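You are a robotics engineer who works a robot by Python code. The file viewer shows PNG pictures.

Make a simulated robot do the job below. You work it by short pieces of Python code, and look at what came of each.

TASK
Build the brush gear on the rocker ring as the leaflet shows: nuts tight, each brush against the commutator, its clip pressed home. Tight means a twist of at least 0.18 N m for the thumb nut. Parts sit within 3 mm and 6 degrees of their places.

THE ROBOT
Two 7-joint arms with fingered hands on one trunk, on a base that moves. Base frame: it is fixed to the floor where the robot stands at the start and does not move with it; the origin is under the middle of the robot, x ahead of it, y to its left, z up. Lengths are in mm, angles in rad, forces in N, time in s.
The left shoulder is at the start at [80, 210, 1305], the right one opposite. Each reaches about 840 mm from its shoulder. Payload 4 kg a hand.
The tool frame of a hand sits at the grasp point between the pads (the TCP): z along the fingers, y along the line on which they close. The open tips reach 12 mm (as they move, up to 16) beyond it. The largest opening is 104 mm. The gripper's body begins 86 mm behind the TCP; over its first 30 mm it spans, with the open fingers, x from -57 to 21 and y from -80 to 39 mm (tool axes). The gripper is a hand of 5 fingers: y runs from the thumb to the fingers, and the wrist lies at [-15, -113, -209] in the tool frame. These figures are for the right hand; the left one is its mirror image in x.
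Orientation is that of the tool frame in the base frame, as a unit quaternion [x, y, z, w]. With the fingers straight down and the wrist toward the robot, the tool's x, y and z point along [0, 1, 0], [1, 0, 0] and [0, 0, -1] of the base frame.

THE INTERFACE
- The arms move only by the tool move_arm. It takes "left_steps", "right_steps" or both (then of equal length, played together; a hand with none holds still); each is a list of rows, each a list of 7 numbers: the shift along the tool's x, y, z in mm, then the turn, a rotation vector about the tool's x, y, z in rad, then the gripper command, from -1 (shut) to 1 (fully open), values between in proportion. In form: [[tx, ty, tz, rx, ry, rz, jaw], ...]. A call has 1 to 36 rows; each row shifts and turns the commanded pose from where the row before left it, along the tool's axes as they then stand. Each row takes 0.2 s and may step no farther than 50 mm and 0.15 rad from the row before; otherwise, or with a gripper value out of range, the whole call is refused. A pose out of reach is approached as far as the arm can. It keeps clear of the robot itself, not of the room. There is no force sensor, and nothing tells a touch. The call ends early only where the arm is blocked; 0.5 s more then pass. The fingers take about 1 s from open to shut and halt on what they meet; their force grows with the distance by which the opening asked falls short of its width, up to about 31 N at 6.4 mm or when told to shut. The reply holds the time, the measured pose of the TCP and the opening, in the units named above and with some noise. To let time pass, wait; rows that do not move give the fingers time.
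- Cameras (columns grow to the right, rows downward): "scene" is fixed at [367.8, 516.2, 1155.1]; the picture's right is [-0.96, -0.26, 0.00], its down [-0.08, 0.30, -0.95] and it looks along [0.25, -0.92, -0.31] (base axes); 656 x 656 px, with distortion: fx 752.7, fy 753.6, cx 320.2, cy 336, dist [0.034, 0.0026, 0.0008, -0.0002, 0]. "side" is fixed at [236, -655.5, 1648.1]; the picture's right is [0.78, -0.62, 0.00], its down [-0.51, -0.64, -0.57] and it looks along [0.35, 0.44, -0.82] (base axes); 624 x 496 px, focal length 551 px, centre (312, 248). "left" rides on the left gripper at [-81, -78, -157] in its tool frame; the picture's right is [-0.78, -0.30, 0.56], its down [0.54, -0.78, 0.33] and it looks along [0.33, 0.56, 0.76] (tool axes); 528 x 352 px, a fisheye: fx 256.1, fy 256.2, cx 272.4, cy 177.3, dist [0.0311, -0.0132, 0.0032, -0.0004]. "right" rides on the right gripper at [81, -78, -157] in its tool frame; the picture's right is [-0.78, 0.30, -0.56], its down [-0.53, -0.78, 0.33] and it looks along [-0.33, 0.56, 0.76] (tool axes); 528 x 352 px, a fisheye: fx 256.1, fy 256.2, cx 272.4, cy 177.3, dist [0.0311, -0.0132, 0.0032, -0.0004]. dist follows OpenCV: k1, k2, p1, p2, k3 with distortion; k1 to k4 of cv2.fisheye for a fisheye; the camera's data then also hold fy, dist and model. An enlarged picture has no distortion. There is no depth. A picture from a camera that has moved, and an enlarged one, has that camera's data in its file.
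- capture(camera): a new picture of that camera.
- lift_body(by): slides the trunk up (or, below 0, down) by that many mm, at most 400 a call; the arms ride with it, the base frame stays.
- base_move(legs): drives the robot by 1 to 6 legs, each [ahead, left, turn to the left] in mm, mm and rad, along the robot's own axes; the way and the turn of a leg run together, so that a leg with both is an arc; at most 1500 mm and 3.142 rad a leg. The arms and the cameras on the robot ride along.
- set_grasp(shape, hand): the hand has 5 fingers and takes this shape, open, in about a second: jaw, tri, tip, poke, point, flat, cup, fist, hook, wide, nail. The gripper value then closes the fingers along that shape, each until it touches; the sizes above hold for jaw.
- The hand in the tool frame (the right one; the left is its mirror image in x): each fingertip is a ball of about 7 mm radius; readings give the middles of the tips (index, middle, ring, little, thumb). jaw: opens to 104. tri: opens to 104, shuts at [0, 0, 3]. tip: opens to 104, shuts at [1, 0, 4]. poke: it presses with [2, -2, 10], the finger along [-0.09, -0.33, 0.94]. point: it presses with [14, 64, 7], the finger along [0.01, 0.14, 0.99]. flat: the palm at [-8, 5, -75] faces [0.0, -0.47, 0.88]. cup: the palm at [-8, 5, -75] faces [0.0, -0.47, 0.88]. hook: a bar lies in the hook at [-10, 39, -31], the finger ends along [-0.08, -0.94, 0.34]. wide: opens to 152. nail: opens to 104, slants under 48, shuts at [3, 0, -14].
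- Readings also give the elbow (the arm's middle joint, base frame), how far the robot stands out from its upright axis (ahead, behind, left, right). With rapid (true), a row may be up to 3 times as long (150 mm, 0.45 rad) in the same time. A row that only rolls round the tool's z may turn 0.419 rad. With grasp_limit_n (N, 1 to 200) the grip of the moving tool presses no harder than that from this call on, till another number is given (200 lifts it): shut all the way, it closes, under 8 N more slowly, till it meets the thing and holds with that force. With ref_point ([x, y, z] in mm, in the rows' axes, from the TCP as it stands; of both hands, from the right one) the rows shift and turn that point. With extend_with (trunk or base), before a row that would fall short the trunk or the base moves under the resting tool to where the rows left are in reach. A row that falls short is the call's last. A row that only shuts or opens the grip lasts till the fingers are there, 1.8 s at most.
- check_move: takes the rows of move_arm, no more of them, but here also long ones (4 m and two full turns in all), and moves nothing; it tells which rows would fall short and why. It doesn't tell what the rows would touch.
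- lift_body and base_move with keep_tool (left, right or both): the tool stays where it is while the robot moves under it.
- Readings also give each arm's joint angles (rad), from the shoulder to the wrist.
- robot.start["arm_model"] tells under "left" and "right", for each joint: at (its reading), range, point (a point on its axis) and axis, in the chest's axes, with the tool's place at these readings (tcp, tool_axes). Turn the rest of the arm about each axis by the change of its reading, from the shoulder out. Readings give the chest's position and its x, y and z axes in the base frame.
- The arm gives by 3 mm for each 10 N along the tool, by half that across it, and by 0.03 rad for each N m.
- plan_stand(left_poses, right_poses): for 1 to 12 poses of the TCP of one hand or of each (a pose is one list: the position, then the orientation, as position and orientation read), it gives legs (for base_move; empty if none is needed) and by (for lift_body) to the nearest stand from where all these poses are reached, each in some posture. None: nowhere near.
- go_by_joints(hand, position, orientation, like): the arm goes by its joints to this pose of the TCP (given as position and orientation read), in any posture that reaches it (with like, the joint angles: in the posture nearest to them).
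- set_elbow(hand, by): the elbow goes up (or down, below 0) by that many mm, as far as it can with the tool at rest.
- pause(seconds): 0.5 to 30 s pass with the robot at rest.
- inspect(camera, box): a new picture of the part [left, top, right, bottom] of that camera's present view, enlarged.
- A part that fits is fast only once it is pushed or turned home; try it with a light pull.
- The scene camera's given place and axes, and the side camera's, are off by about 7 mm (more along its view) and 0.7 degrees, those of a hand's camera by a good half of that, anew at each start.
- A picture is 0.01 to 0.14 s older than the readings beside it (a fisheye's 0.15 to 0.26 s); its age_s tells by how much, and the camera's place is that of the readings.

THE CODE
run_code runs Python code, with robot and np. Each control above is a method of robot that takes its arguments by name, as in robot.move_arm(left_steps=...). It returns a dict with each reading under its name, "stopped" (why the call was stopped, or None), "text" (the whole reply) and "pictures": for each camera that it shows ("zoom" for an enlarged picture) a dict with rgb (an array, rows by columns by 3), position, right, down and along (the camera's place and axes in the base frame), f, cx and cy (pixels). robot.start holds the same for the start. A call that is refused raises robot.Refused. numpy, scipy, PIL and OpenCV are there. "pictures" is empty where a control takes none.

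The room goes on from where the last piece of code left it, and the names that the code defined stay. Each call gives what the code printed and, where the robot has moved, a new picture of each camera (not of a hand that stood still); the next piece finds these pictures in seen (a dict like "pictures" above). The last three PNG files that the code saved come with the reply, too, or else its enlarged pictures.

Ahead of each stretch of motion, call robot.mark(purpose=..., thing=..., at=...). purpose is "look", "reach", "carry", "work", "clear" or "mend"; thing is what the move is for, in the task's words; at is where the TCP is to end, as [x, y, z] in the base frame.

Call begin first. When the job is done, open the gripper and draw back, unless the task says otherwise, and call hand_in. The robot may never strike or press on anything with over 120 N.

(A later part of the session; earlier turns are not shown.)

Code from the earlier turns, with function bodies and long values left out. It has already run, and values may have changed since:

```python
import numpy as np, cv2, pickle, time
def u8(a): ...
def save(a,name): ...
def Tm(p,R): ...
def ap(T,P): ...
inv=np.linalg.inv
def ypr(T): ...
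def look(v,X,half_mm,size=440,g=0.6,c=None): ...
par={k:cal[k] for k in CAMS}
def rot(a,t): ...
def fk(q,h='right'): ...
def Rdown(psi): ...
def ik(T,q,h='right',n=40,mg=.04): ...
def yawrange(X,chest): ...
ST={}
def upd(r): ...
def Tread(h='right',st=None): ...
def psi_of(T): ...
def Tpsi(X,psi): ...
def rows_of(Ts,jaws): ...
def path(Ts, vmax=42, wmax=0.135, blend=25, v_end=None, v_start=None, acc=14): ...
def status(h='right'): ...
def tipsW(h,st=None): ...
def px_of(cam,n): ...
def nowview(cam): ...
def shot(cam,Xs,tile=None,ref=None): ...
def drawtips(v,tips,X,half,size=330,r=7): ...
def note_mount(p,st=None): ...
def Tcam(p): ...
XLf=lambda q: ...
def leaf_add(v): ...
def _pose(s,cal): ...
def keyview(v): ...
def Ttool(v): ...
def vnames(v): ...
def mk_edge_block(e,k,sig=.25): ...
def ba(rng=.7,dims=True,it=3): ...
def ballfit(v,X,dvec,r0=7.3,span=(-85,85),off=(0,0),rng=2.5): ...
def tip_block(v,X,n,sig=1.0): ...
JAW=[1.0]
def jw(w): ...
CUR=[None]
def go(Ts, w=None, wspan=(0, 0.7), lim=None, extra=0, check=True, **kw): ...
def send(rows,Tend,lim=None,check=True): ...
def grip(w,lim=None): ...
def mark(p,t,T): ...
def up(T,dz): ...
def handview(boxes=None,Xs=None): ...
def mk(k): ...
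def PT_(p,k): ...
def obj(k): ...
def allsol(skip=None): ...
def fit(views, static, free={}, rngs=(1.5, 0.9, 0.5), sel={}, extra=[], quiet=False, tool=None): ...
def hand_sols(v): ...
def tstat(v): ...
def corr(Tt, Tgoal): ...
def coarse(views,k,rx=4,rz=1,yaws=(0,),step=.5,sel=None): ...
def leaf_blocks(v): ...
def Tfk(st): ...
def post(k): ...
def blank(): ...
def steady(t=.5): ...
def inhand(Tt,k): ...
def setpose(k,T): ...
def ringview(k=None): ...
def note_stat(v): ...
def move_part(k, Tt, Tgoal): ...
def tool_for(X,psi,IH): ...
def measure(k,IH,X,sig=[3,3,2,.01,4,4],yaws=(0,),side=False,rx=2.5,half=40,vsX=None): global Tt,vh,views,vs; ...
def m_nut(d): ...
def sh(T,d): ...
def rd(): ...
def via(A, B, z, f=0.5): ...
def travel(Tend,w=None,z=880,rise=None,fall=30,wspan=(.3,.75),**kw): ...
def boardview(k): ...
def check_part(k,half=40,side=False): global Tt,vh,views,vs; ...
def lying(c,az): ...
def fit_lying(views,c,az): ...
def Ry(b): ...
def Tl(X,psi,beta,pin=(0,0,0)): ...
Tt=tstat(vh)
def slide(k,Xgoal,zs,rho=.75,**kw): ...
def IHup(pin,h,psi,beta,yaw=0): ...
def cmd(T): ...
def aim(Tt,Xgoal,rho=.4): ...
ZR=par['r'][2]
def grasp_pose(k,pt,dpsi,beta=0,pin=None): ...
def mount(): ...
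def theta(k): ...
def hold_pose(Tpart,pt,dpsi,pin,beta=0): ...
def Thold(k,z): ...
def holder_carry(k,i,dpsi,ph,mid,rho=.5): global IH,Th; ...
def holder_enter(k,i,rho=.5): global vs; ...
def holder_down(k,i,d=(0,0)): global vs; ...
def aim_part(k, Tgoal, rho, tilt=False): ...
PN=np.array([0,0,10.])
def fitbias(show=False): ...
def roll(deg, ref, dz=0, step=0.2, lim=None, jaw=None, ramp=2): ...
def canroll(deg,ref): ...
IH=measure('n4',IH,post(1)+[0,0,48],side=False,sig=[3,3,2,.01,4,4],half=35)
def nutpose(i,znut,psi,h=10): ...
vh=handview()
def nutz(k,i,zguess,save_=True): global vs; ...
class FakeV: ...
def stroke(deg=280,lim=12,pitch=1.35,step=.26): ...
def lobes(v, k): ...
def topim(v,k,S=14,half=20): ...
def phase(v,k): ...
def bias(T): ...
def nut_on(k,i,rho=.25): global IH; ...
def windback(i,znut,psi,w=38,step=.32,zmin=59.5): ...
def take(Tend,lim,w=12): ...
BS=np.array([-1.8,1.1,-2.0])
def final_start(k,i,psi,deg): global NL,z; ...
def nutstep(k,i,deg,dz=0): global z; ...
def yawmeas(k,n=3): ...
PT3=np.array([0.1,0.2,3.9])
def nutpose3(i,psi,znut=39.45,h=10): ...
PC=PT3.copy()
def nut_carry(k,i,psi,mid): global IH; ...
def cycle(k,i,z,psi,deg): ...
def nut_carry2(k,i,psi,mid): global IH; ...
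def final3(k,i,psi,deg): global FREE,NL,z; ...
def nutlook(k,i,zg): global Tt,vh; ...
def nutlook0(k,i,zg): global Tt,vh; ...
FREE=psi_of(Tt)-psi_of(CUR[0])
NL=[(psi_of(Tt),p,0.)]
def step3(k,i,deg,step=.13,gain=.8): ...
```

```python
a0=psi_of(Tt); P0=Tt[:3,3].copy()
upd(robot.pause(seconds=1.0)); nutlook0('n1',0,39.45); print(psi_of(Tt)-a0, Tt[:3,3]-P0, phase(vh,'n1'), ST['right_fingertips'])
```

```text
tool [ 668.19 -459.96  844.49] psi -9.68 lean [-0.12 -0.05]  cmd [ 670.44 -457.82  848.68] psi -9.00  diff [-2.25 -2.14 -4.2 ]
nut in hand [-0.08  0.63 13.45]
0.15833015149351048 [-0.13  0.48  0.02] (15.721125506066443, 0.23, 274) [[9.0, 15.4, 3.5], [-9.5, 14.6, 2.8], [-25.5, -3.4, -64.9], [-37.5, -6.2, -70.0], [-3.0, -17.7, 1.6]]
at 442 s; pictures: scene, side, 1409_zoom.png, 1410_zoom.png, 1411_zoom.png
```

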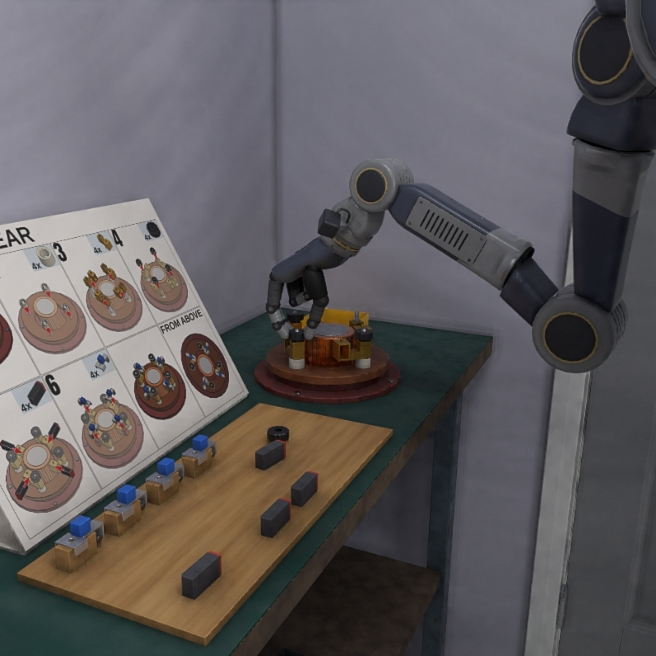

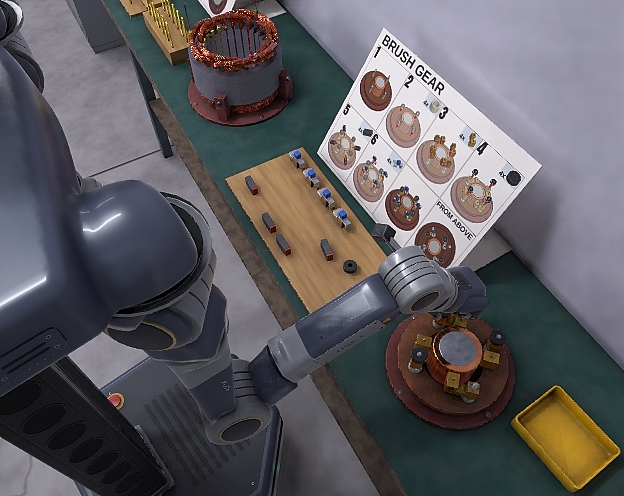

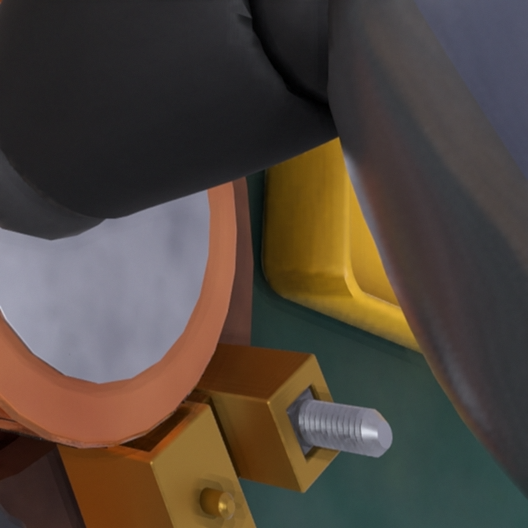

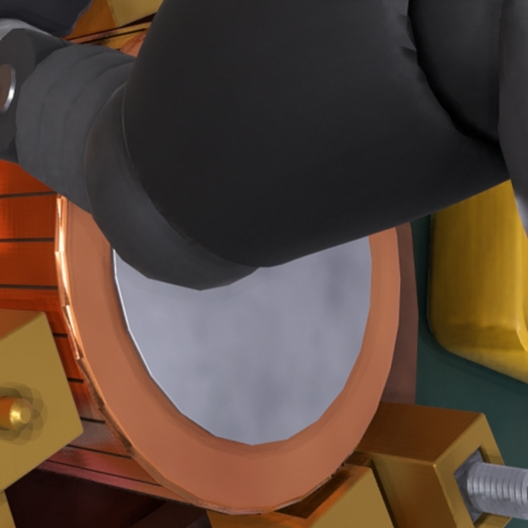

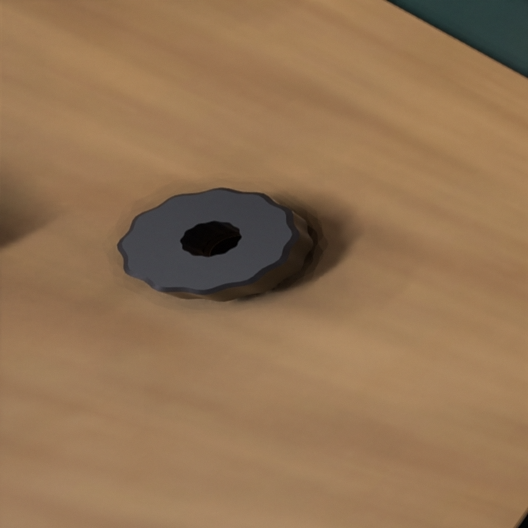

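```python
mark('clear','thumb nut',CUR[0])
a0=psi_of(Tt); P0=Tt[:3,3].copy()
grip(38); steady(.8); nutlook0('n1',0,39.45); print(psi_of(Tt)-a0, Tt[:3,3]-P0, phase(vh,'n1'),'torque',np.radians(a0-psi_of(Tt))/.03)
z=nutz('n1',0,39.4)
```

```text
t 443.5 pos [ 667.8 -458.9  845.4] psi -10.23 lean [-0.07  0.09] w 36.4 q [ 0.76  0.19 -0.47  1.85  0.14 -1.37 -0.07] elb [297.3, -390.5, 906.6]
tips [[8.9, 25.1, 4.0], [-9.4, 26.4, 4.1], [-25.4, -6.0, -55.8], [-37.0, -7.4, -63.3], [0.1, -27.4, 3.3]]
t 444.3 pos [ 667.8 -459.1  845.4] psi -10.23 lean [-0.07  0.09] w 36.9 q [ 0.76  0.19 -0.47  1.85  0.14 -1.37 -0.07] elb [297.3, -390.5, 906.6]
tool [ 667.73 -457.69  844.59] psi -10.23 lean [-0.25  0.06]  cmd [ 670.44 -457.82  848.68] psi -9.00  diff [-2.72  0.12 -4.09]
nut in hand [-2.24  1.52 13.55]
-0.5478308440878408 [-0.47  2.26  0.11] (17.08518455383851, 0.29, 360) torque 0.31871506577708447
nut z 39.77 65 [-0.02 -0.  ]
at 444 s; pictures: scene, right, side, a.png
```

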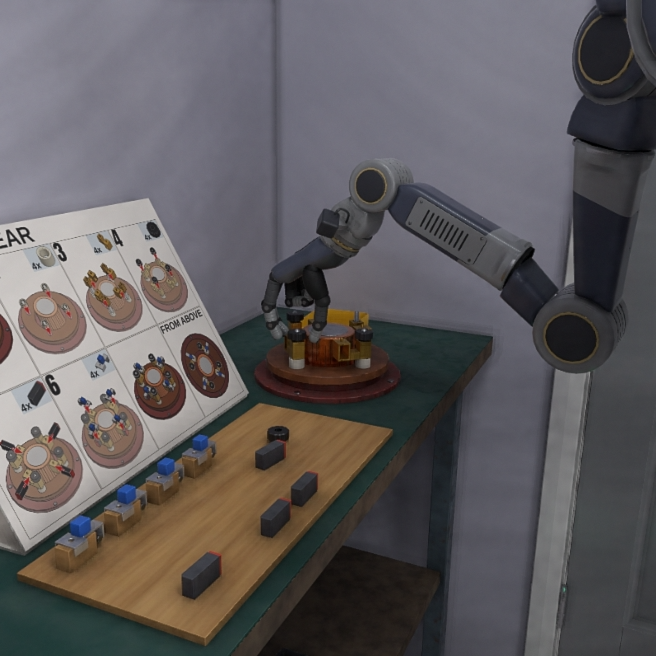

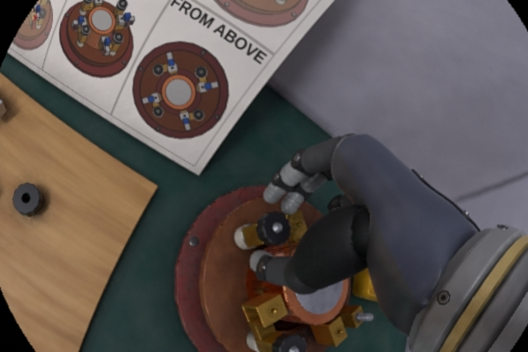

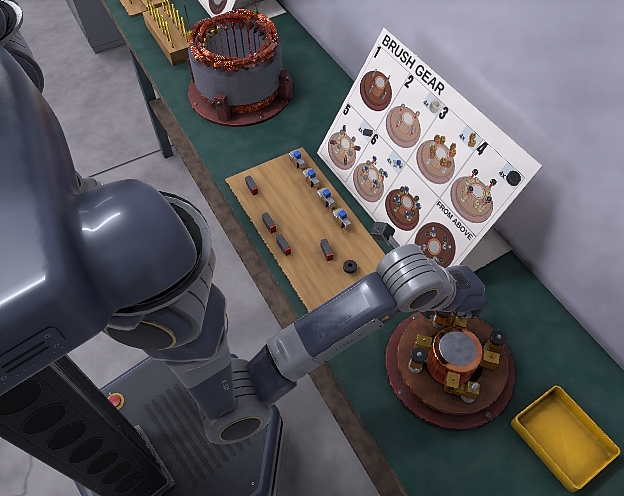

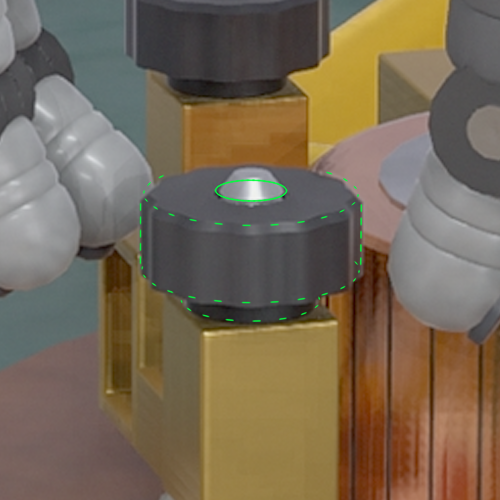

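```python
par['n1'][2]=ZR+39.4
print('phase n4',phase(vh,'n4'),'n2',phase(vh,'n2'))
BS[:]=[-1.5,0.4,-3.5]
k='n3'; Tg=Tl(ap(PT_(par,k),PN),30,0,PT3)
mark('reach','thumb nut',Tg)
go([up(CUR[0],40),Tl([648,-360,872],12,0,PT3),cmd(up(Tg,55)),cmd(up(Tg,26))],w=38,vmax=38,blend=25)
steady(); check_part(k)
```

```text
code90:10: RuntimeWarning: Mean of empty slice.
  C=(e[ok]*np.exp(12j*an[ok])).mean(); return float(np.degrees(np.angle(C))/12%30),round(float(2*abs(C)),2),int(ok.sum())
numpy/_core/_methods.py:144: RuntimeWarning: invalid value encountered in scalar divide
  ret = ret.dtype.type(ret / rcount)
phase n4 (nan, nan, 0) n2 (14.0559695182617, 0.13, 55)
t 446.7 pos [ 635.9 -265.9  807.2] psi 28.98 lean [-0.26  0.02] w 36.9 q [ 0.54  0.04 -0.64  1.85  0.27 -1.29 -0.39] elb [265.5, -363.9, 903.5]
t 447.2 pos [ 636.7 -268.4  806. ] psi 28.92 lean [-0.26  0.02] w 36.9 q [ 0.55  0.04 -0.64  1.85  0.27 -1.29 -0.4 ] elb [266.9, -365.6, 906.8]
ri/b1:23,0.06 ri/b2:63,0.07 ri/b3:63,0.06 ri/b4:63,0.10 ri/c1:35,0.04 ri/c2:96,0.06 ri/c3:100,0.04 ri/c4:103,0.05 ri/n3:75,0.10 sc/n3:84,0.07
v80 [-1.04 -0.46 -0.54 -0.5   1.93 -0.9 ] +- [0.05 0.02 0.08 0.43 0.56 0.22]
n3 [ 631.84 -268.14  767.9    -0.  ] +- [0.04 0.05 0.04 0.01]
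tool [ 636.21 -267.61  806.79] psi 28.82 lean [-0.17 -0.07]  cmd [ 633.24 -268.88  811.21] psi 30.00  diff [ 2.97  1.27 -4.42]
   read-cmd [ 3.46  0.48 -5.21] [ 0.02  0.26 -1.08]
moved [-0.03  0.15  0.1   0.  ]
at 447 s; pictures: scene, right, side, a.png
```

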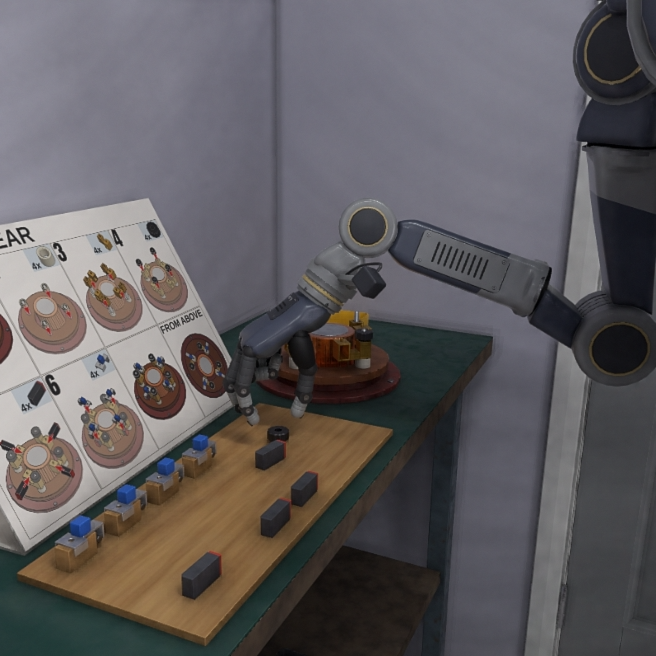

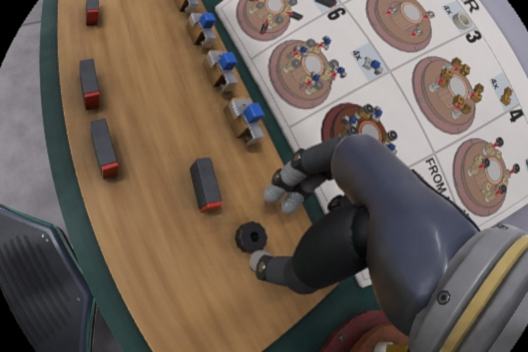

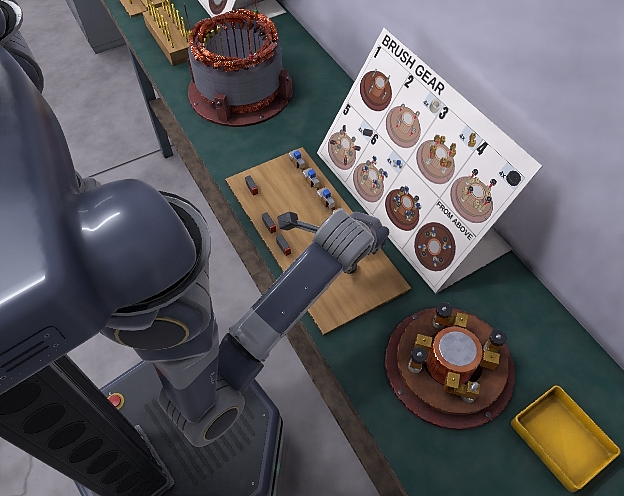

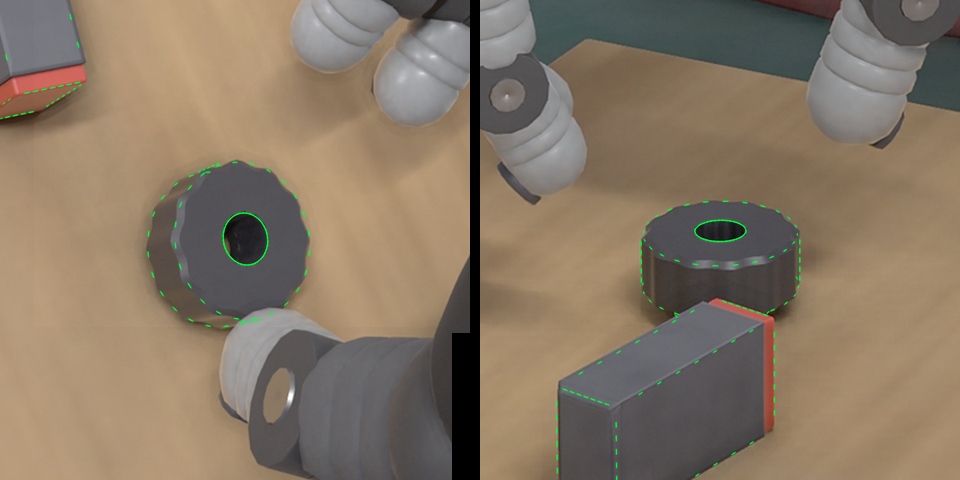

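```python
BS[:]=[-2.0,0.3,-4.1]; DPSI=[-1.18]
def bias(T):
    a=np.radians(DPSI[0]); X=T[:3,3]; return BS+np.array([-a*(X[1]+460),a*(X[0]-669),0])
def nutpose(i,znut,psi,h=10.5): return cmd(Tl(post(i)+[0,0,znut+h],psi,0,PC))
print(bias(CUR[0]))
Tg=Tl(ap(PT_(par,k),PN),30,0,PT3)
go([aim(Tt,Tg[:3,3],.35)],vmax=10,acc=4); rd()
d=ap(inv(Tread()),ap(PT_(par,k),PN)); print(d); assert abs(d[0])<2.8 and 2<d[2]<6
nut_carry2('n3',2,125,[Tl([622,-420,900],75,0,PT3)])
```

```text
[ 1.94  1.04 -4.1 ]
t 448.8 pos [ 630.2 -268.6  781.8] psi 28.92 lean [-0.1   0.06] w 36.9 q [ 0.55 -0.02 -0.62  1.81  0.26 -1.21 -0.46] elb [251.0, -355.0, 903.9]
   read-cmd [ 0.78  0.84 -4.22] [ 0.06  0.1  -1.08]
[-0.39  1.66  3.89]
t 449.9 pos [ 630.2 -268.7  781.7] psi 28.92 lean [-0.26  0.02] w 17.7 q [ 0.55 -0.02 -0.62  1.81  0.26 -1.21 -0.46] elb [251.0, -355.0, 903.9]
tips [[8.7, 14.2, 5.0], [-9.4, 17.2, 4.7], [-25.0, -6.5, -57.7], [-36.2, -8.4, -63.2], [-0.2, -19.2, 2.5]]
t 454.6 pos [ 610.4 -584.1  865.1] psi 123.72 lean [-0.21  0.3 ] w 17.3 q [ 1.09  1.21 -1.38  0.85  1.63 -1.95 -2.34] elb [389.4, -614.4, 1091.5]
t 455.1 pos [ 610.4 -584.1  865. ] psi 123.72 lean [-0.21  0.3 ] w 17.3 q [ 1.09  1.21 -1.38  0.85  1.63 -1.95 -2.34] elb [389.4, -614.4, 1091.5]
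   read-cmd [-4.75 -1.48 -5.19] [ 0.29  0.21 -1.28]
coarse n3 [ 1.5  2.  -1. ] 0
ri/s1:22,0.11 ri/s2:9,0.24 ri/n2:50,0.32 ri/h2:84,0.10 ri/h3:53,0.21 ri/r:83,0.15 ri/s3:44,0.09 ri/n3:71,0.06 sc/n3:27,0.14 si/n3:19,0.08
v81 [ 1.41  0.7   0.69  1.58 -1.98  1.24] +- [0.05 0.06 0.09 0.9  0.66 0.48]
n3 [ 611.06 -581.07  849.66   -1.16    1.6    -1.1 ] +- [0.09 0.15 0.07 0.01 0.56 0.44]
tool [ 609.41 -583.41  864.64] psi 123.86 lean [-0.11  0.42]  cmd [ 615.15 -582.62  870.19] psi 125.00  diff [-5.74 -0.79 -5.55]
in hand [-2.64  0.92 15.  ]
off [ 0.6  -0.06 58.07]
at 455 s; pictures: scene, right, side, a.png
```

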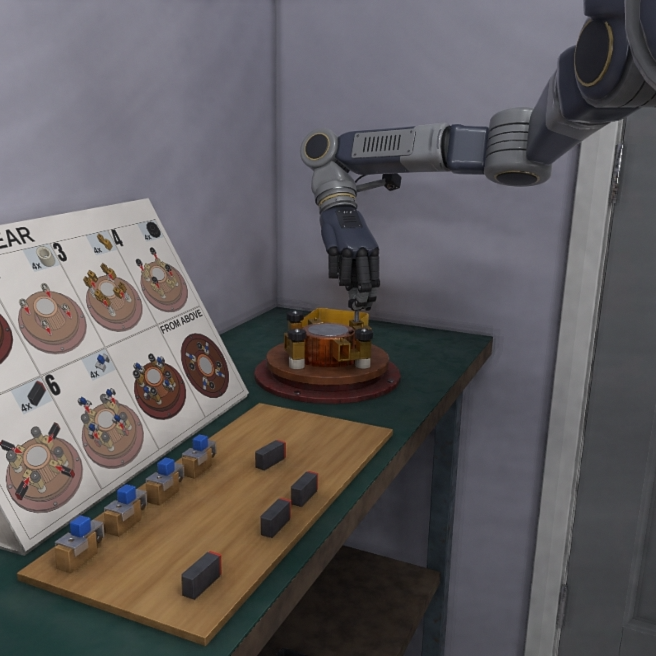

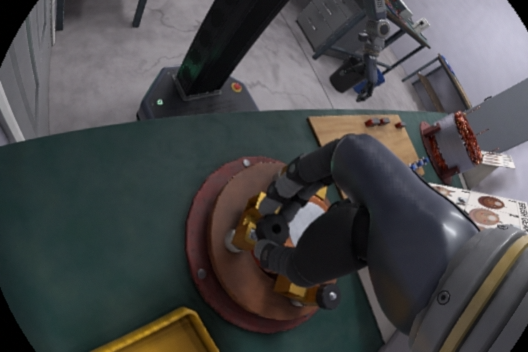

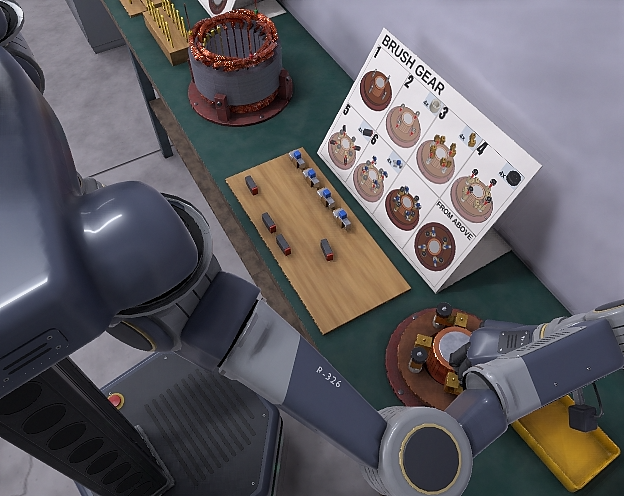

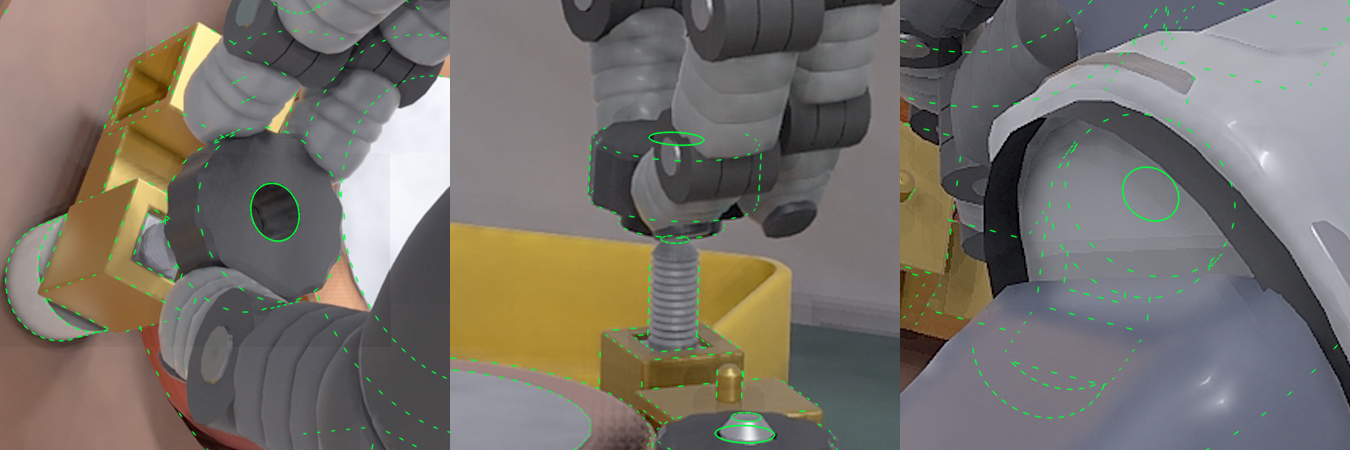

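```python
print(canroll(275,IH[:2,3])[:40])
BS[:]=[-2.3,-0.2,-4.4]
nut_on('n3',2,rho=.4)
```

```text
every row is in reach
right fingertips a
t 457.0 pos [ 607.4 -582.4  850.2] psi 123.72 lean [-0.21  0.3 ] w 17.3 q [ 1.08  1.22 -1.45  0.83  1.67 -1.9  -2.37] elb [388.3, -613.5, 1098.1]
t 457.5 pos [ 607.4 -582.4  850.2] psi 123.72 lean [-0.21  0.3 ] w 17.3 q [ 1.08  1.22 -1.45  0.83  1.67 -1.9  -2.37] elb [388.3, -613.5, 1098.1]
   read-cmd [-6.6   1.19 -3.54] [ 0.29  0.21 -1.28]
coarse n3 [0.5 0.  0.5] 0
ri/s1:21,0.07 ri/n2:54,0.23 ri/h2:49,0.11 ri/h3:50,0.24 ri/r:81,0.12 ri/s3:44,0.10 ri/n3:72,0.11 sc/n3:23,0.12
v82 [ 0.77  0.88 -0.17  1.95  0.15  1.03] +- [0.05 0.07 0.09 1.34 0.77 0.56]
n3 [ 610.45 -580.72  835.65   -1.16    2.25   -0.18] +- [0.09 0.16 0.07 0.01 0.57 0.4 ]
tool [ 608.64 -583.17  850.1 ] psi 123.86 lean [-0.13  0.43]  cmd [ 614.   -583.59  853.74] psi 125.00  diff [-5.36  0.41 -3.63]
in hand [-2.84  0.92 14.46]
off [-0.01  0.3  44.07]
at 457 s; pictures: scene, right, side, a.png
```

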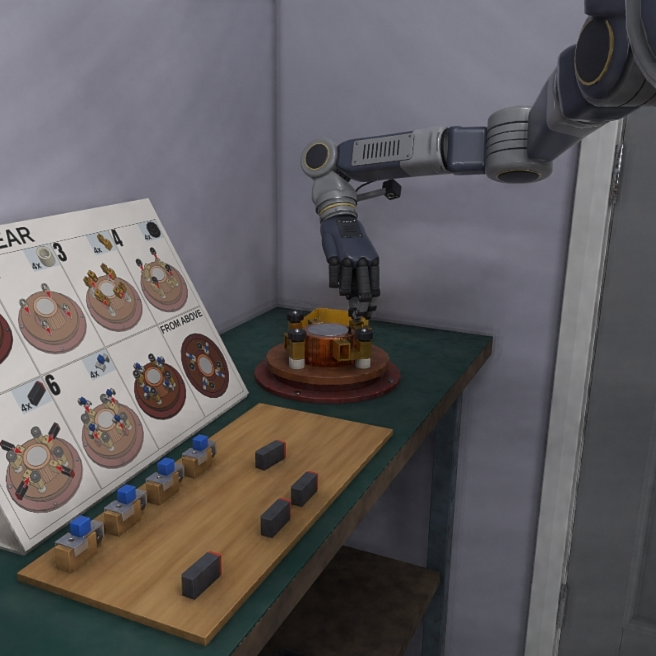

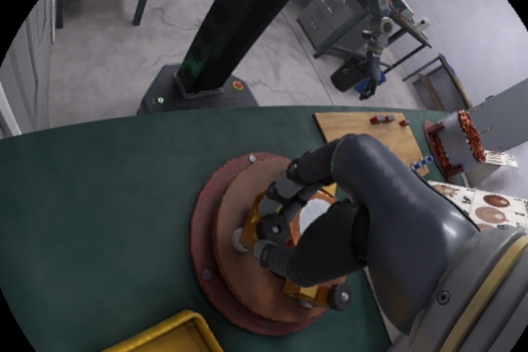

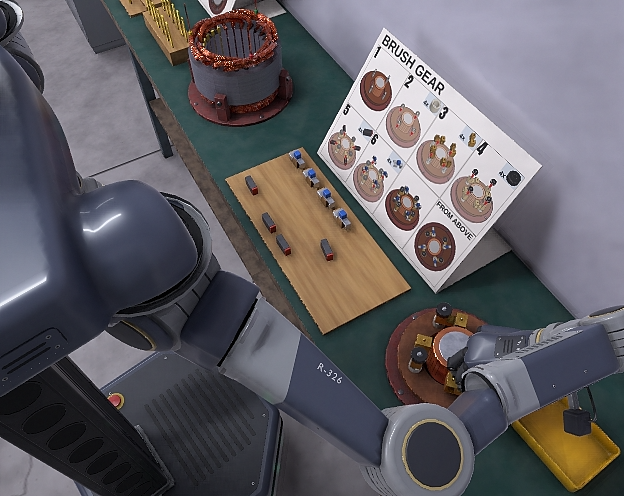

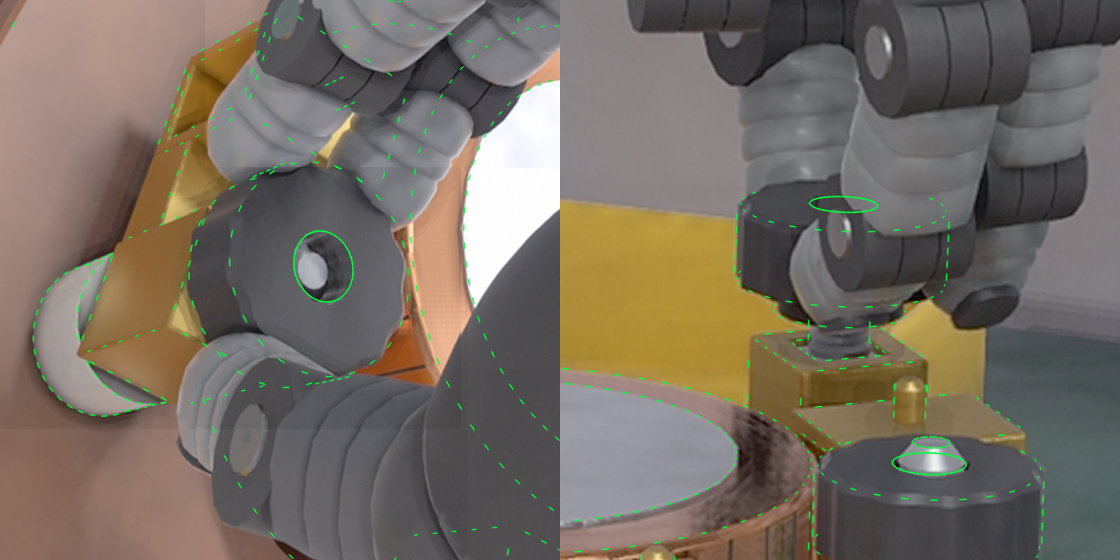

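```python
mark('work','thumb nut',CUR[0])
roll(275,[-2.7,.9],dz=.6,step=.26); print(ST['right_fingertips'])
z=nutz('n3',2,43.4)
```

```text
t 462.4 pos [ 611.4 -583.   849.6] psi -151.34 lean [ 0.1  -0.06] w 16.6 q [-0.02  0.76  0.69  1.18 -1.1  -2.01  1.81] elb [473.9, -337.5, 977.0]
   read-cmd [-6.43  0.19 -3.54] [-0.06 -0.1  -1.34]
[[9.7, 13.0, 3.5], [-9.3, 17.0, 3.2], [-24.6, -3.9, -65.1], [-36.1, -6.9, -70.9], [1.2, -16.5, 2.5]]
nut z 43.35 66 [-0.11 -0.01]
at 462 s; pictures: scene, right, side, a.png
```

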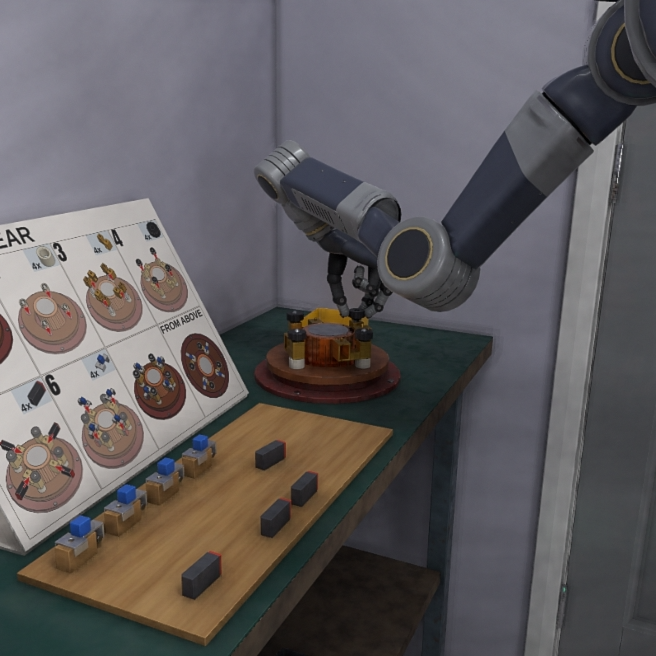

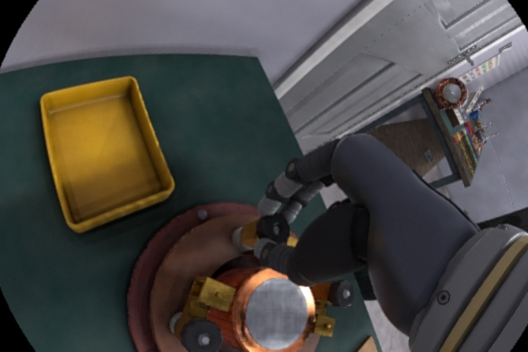

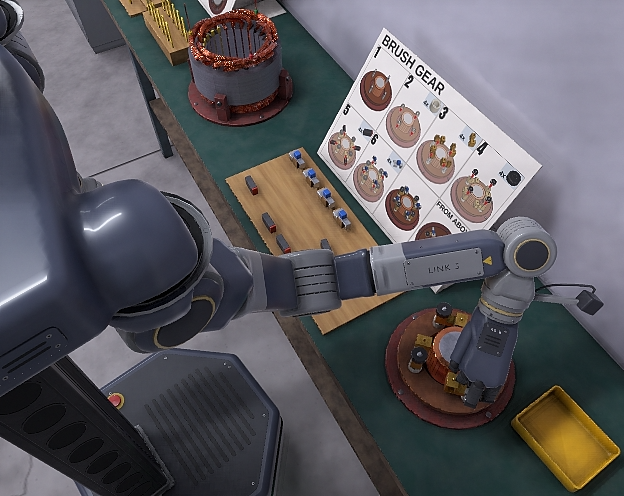

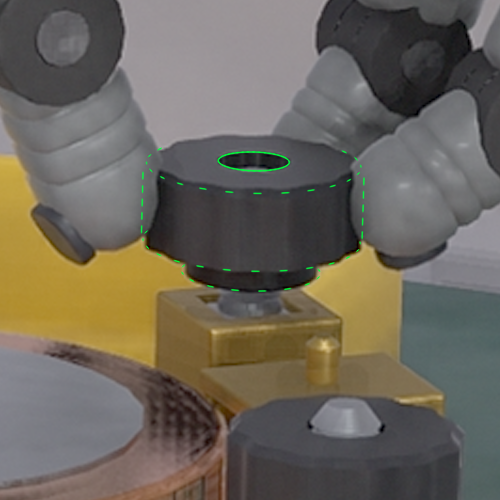

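```python
BS[:]=[-3.0,-0.6,-4.4]
z=cycle('n3',2,z,122,275)
z=cycle('n3',2,z,122,275)
```

```text
t 467.6 pos [ 611.2 -582.9  850.4] psi 120.85 lean [-0.19 -0.17] w 37.9 q [ 1.05  1.09 -1.14  0.83  1.39 -2.01 -2.33] elb [390.5, -595.2, 1061.4]
t 469.2 pos [ 612.6 -581.9  849.1] psi 120.85 lean [-0.22 -0.06] w 21.7 q [ 1.06  1.1  -1.18  0.83  1.42 -2.   -2.32] elb [391.3, -594.5, 1063.8]
   read-cmd [-3.54 -0.17 -4.94] [-0.06  0.22 -1.15]
t 474.0 pos [ 610.9 -580.3  848.3] psi -154.42 lean [ 0. -0.] w 20.0 q [-0.03  0.78  0.72  1.15 -1.13 -2.02  1.85] elb [477.5, -337.1, 982.9]
   read-cmd [-5.19  1.14 -4.78] [ 0.    0.   -1.42]
[9.5, 17.2, 3.7] [-10.2, 15.7, 3.6] [0.7, -16.9, 3.0]
nut z 42.41 58 [-0.12 -0.01]
t 479.3 pos [ 610.1 -582.5  849.5] psi 120.85 lean [-0.28  0.16] w 37.8 q [ 1.05  1.08 -1.11  0.83  1.36 -2.02 -2.33] elb [391.8, -592.7, 1056.6]
t 480.9 pos [ 610.9 -581.9  847.6] psi 120.60 lean [-0.28  0.16] w 22.2 q [ 1.06  1.09 -1.16  0.83  1.4  -2.   -2.33] elb [391.2, -593.6, 1058.9]
   read-cmd [-5.24 -0.17 -5.5 ] [ 0.16  0.28 -1.4 ]
t 486.2 pos [ 611.  -580.8  846. ] psi -154.27 lean [-0.04  0.16] w 19.7 q [-0.03  0.78  0.72  1.15 -1.12 -2.01  1.85] elb [476.5, -336.5, 979.7]
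   read-cmd [-5.09  0.64 -6.14] [ 0.16  0.04 -1.27]
[9.2, 16.2, 4.3] [-10.1, 16.6, 2.1] [0.3, -17.5, 3.0]
nut z 41.44 58 [-0.08 -0.01]
at 486 s; pictures: scene, right, side, a.png
```

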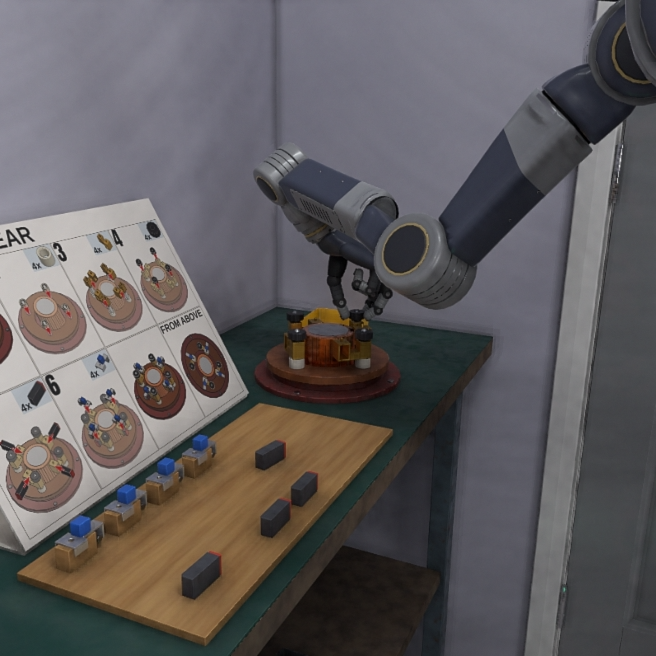

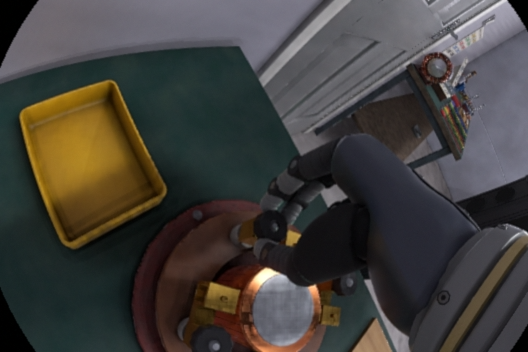

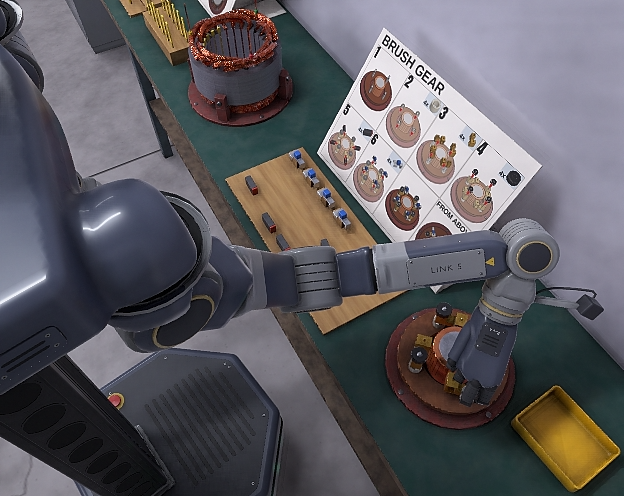

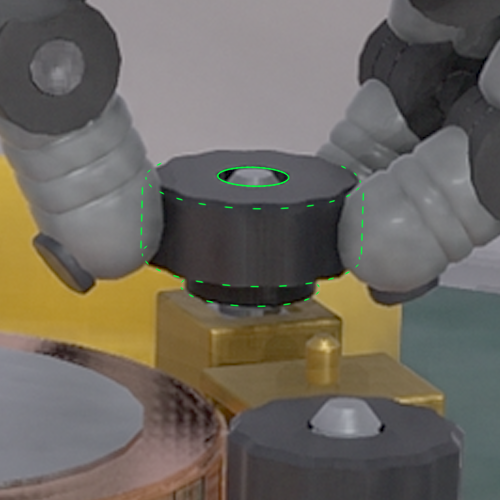

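```python
BS[:]=[-2.7,-0.8,-5.7]; DPSI[0]=-1.3
z=cycle('n3',2,z,122,275)
BS[2]-=.4
z=cycle('n3',2,z,122,275)
```

```text
t 492.1 pos [ 610.5 -582.1  850.6] psi 120.49 lean [-0.28  0.16] w 37.2 q [ 1.05  1.09 -1.13  0.83  1.38 -2.01 -2.33] elb [391.9, -591.7, 1060.2]
t 493.7 pos [ 610.7 -582.1  847.5] psi 120.38 lean [-0.28  0.16] w 20.1 q [ 1.06  1.1  -1.18  0.83  1.42 -1.99 -2.33] elb [389.5, -596.4, 1062.0]
   read-cmd [-5.4  -0.45 -5.93] [ 0.16  0.28 -1.62]
t 498.4 pos [ 611.3 -580.6  846.8] psi -154.11 lean [-0.06 -0.1 ] w 18.9 q [-0.04  0.79  0.74  1.15 -1.14 -2.01  1.85] elb [477.3, -335.2, 981.7]
   read-cmd [-4.74  0.76 -5.67] [-0.1   0.06 -1.11]
[9.5, 15.7, 4.4] [-8.6, 16.0, 4.3] [1.1, -17.5, 3.0]
nut z 40.51 59 [-0.07 -0.01]
t 503.7 pos [ 609.7 -581.9  850.1] psi 120.96 lean [-0.09  0.33] w 37.1 q [ 1.06  1.09 -1.15  0.84  1.4  -2.01 -2.33] elb [389.6, -594.9, 1061.1]
t 505.5 pos [ 609.3 -583.3  845.1] psi 120.60 lean [-0.31  0.27] w 19.5 q [ 1.06  1.1  -1.18  0.82  1.42 -1.99 -2.34] elb [388.8, -597.4, 1062.8]
   read-cmd [-6.8  -1.65 -7.8 ] [ 0.27  0.31 -1.4 ]
t 510.3 pos [ 610.4 -581.8  844.7] psi -154.58 lean [-0.22 -0.13] w 18.0 q [-0.04  0.78  0.73  1.15 -1.13 -2.01  1.86] elb [475.8, -336.5, 981.2]
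   read-cmd [-5.64 -0.44 -7.25] [-0.14  0.22 -1.58]
[9.5, 14.5, 4.7] [-9.1, 16.4, 3.5] [0.4, -17.4, 2.5]
nut z 39.55 56 [-0.08 -0.01]
at 510 s; pictures: scene, side, a.png
```

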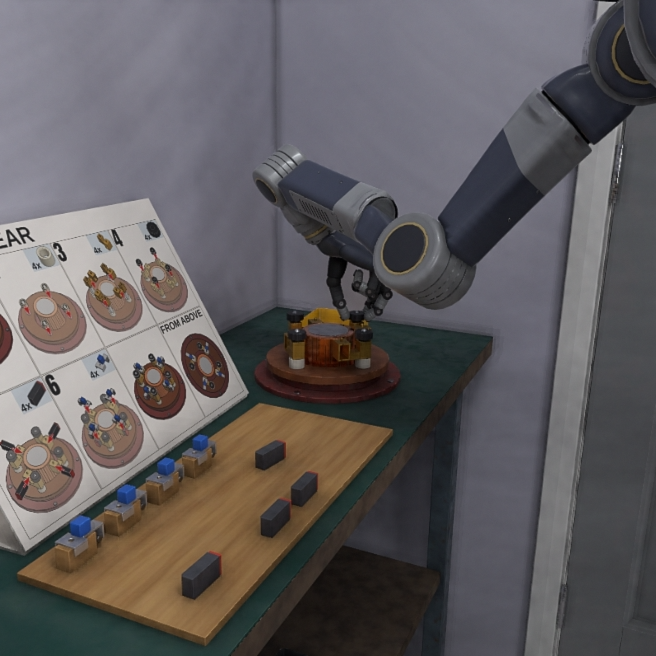

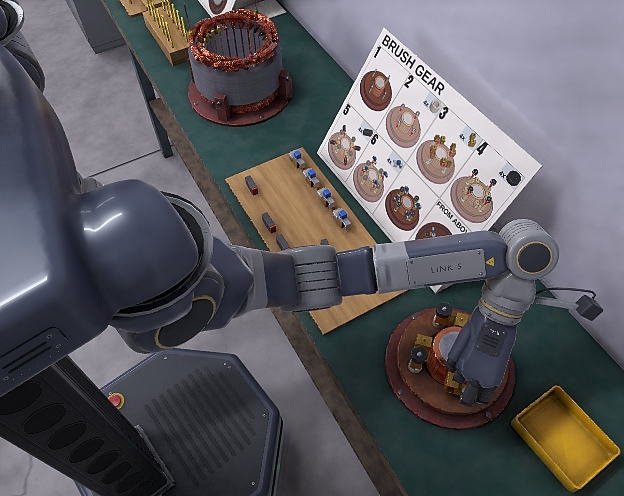

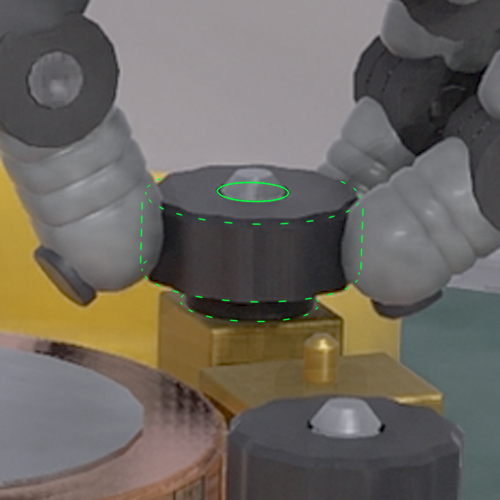

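```python
BS[:]=[-2.9,-1.4,-7.0]
k,i='n3',2
Te=windback(i,z+.2,0); send(rows_of([CUR[0],Te],[JAW[0]]),Te)
nutlook(k,i,39.55); FREE=psi_of(Tt)-psi_of(CUR[0]); p=phase(vh,k); NL=[(psi_of(Tt),p,0.)]; print('free lag %.2f'%FREE,p,'n4',phase(vh,'n4'))
c=ap(inv(Tt),post(i)+[0,0,50]); assert np.abs(c[:2]).max()<2.2 and 12<ap(inv(Tt),par[k][:3])[2]<15.6
grip(0,200); step3(k,i,80,step=.15,gain=.5)
```

```text
t 514.6 pos [ 608.7 -578.8  850.3] psi -1.46 lean [-0.16  0.  ] w 38.9 q [ 0.12  0.38  0.87  1.76  0.24 -1.63 -0.93] elb [374.0, -354.1, 922.5]
t 515.2 pos [ 609.4 -580.8  845.3] psi -1.46 lean [-0.08  0.08] w 38.9 q [ 0.12  0.37  0.87  1.74  0.24 -1.61 -0.93] elb [374.0, -352.3, 919.8]
t 515.7 pos [ 609.5 -580.8  845.5] psi -1.46 lean [-0.16  0.  ] w 38.9 q [ 0.12  0.37  0.87  1.74  0.24 -1.61 -0.93] elb [374.0, -352.3, 919.8]
tool [ 609.81 -581.16  845.08] psi -1.39 lean [-0.34  0.06]  cmd [ 615.91 -581.05  852.74] psi 0.00  diff [-6.1  -0.12 -7.65]
nut in hand [ 0.15  0.73 13.94]
free lag -1.39 (6.6306431703648085, 0.27, 347) n4 (21.27856327221256, 0.3, 360)
t 517.0 pos [ 609.5 -580.7  845.4] psi -1.62 lean [-0.16  0.16] w 20.3 q [ 0.12  0.37  0.87  1.74  0.24 -1.61 -0.93] elb [374.0, -352.3, 919.8]
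tips [[7.9, 16.0, 3.6], [-9.1, 15.7, 3.9], [-25.4, -6.4, -56.7], [-35.3, -8.0, -63.0], [1.7, -18.0, 2.9]]
t 519.7 pos [ 608.1 -581.4  844.3] psi -81.40 lean [-0.21 -0.25] w 14.6 q [-0.36  0.36  0.89  1.75 -0.76 -1.49  0.73] elb [358.6, -309.6, 920.3]
t 520.2 pos [ 607.6 -581.4  844.2] psi -81.51 lean [-0.33 -0.25] w 13.6 q [-0.35  0.36  0.89  1.75 -0.76 -1.49  0.73] elb [358.3, -311.5, 921.4]
tool [ 607.07 -580.26  844.77] psi -81.58 lean [-0.28 -0.18]  cmd [ 616.37 -580.58  852.74] psi -80.00  diff [-9.31  0.32 -7.97]
nut in hand [ 3.32  1.22 13.72]
>>> hand 80.2 slip 14.0 total slip 14.0 (0.4880599061740866, 0.28, 148) torque -0.11 [[13.7, 13.6, 3.0], [-9.2, 12.8, 2.9]] [-0.4, -16.1, 1.3]
at 520 s; pictures: scene, right, side, a.png
```

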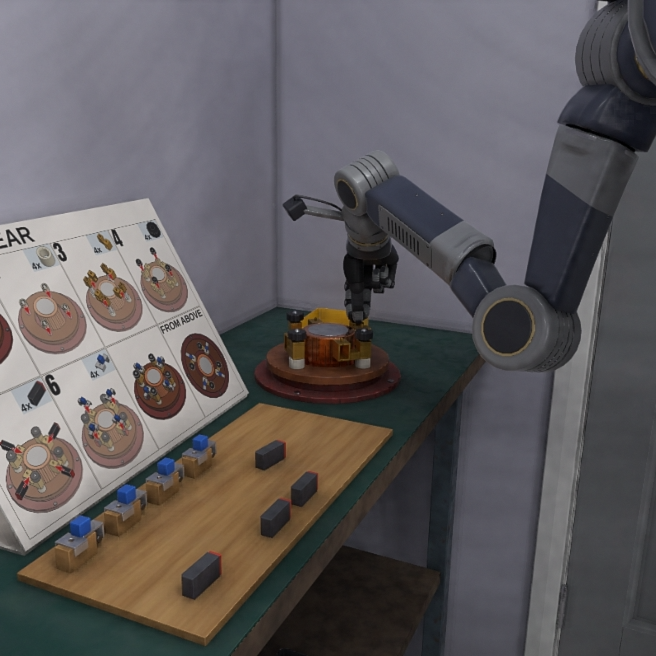

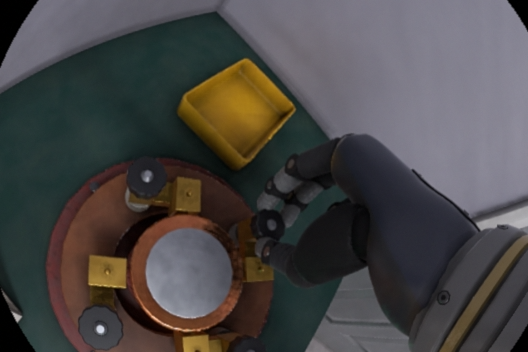

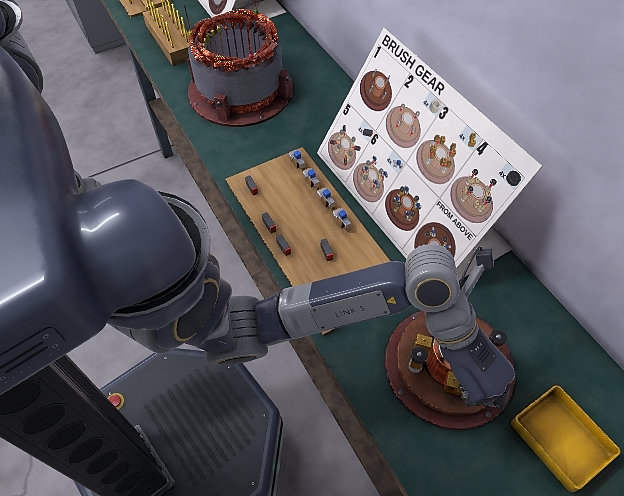

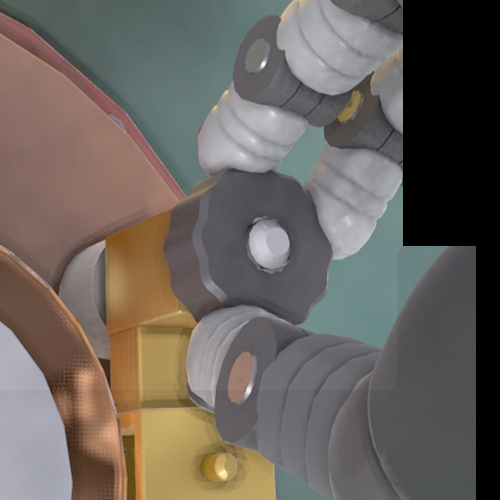

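```python
nutlook0(k,i,39.45)
c=ap(inv(Tt),post(i)+[0,0,50]); assert abs(c[0])<4.5
step3(k,i,24,gain=.9)
```

```text
tool [ 607.07 -580.26  844.78] psi -81.57 lean [-0.28 -0.18]  cmd [ 616.37 -580.58  852.74] psi -80.00  diff [-9.3   0.32 -7.95]
nut in hand [ 3.31  1.21 13.73]
t 521.9 pos [ 610.3 -581.8  845.9] psi -105.40 lean [ 0.08 -0.24] w 14.4 q [-0.33  0.53  0.88  1.57 -1.03 -1.63  1.1 ] elb [405.2, -296.5, 940.0]
t 522.4 pos [ 610.1 -581.7  846. ] psi -105.40 lean [ 0.08 -0.24] w 14.4 q [-0.33  0.53  0.88  1.57 -1.03 -1.63  1.09] elb [405.2, -296.5, 940.0]
tool [ 610.34 -579.55  845.05] psi -105.39 lean [-0.12 -0.24]  cmd [ 619.55 -580.9   852.74] psi -104.00  diff [-9.22  1.35 -7.69]
nut in hand [ 0.52  1.31 14.01]
>>> hand 23.8 slip 3.5 total slip 17.5 (10.174329000126138, 0.3, 84) torque 0.00 [[9.4, 14.9, 3.5], [-10.3, 14.0, 2.8]] [-2.2, -15.8, 1.8]
at 522 s; pictures: scene, right, side, a.png
```

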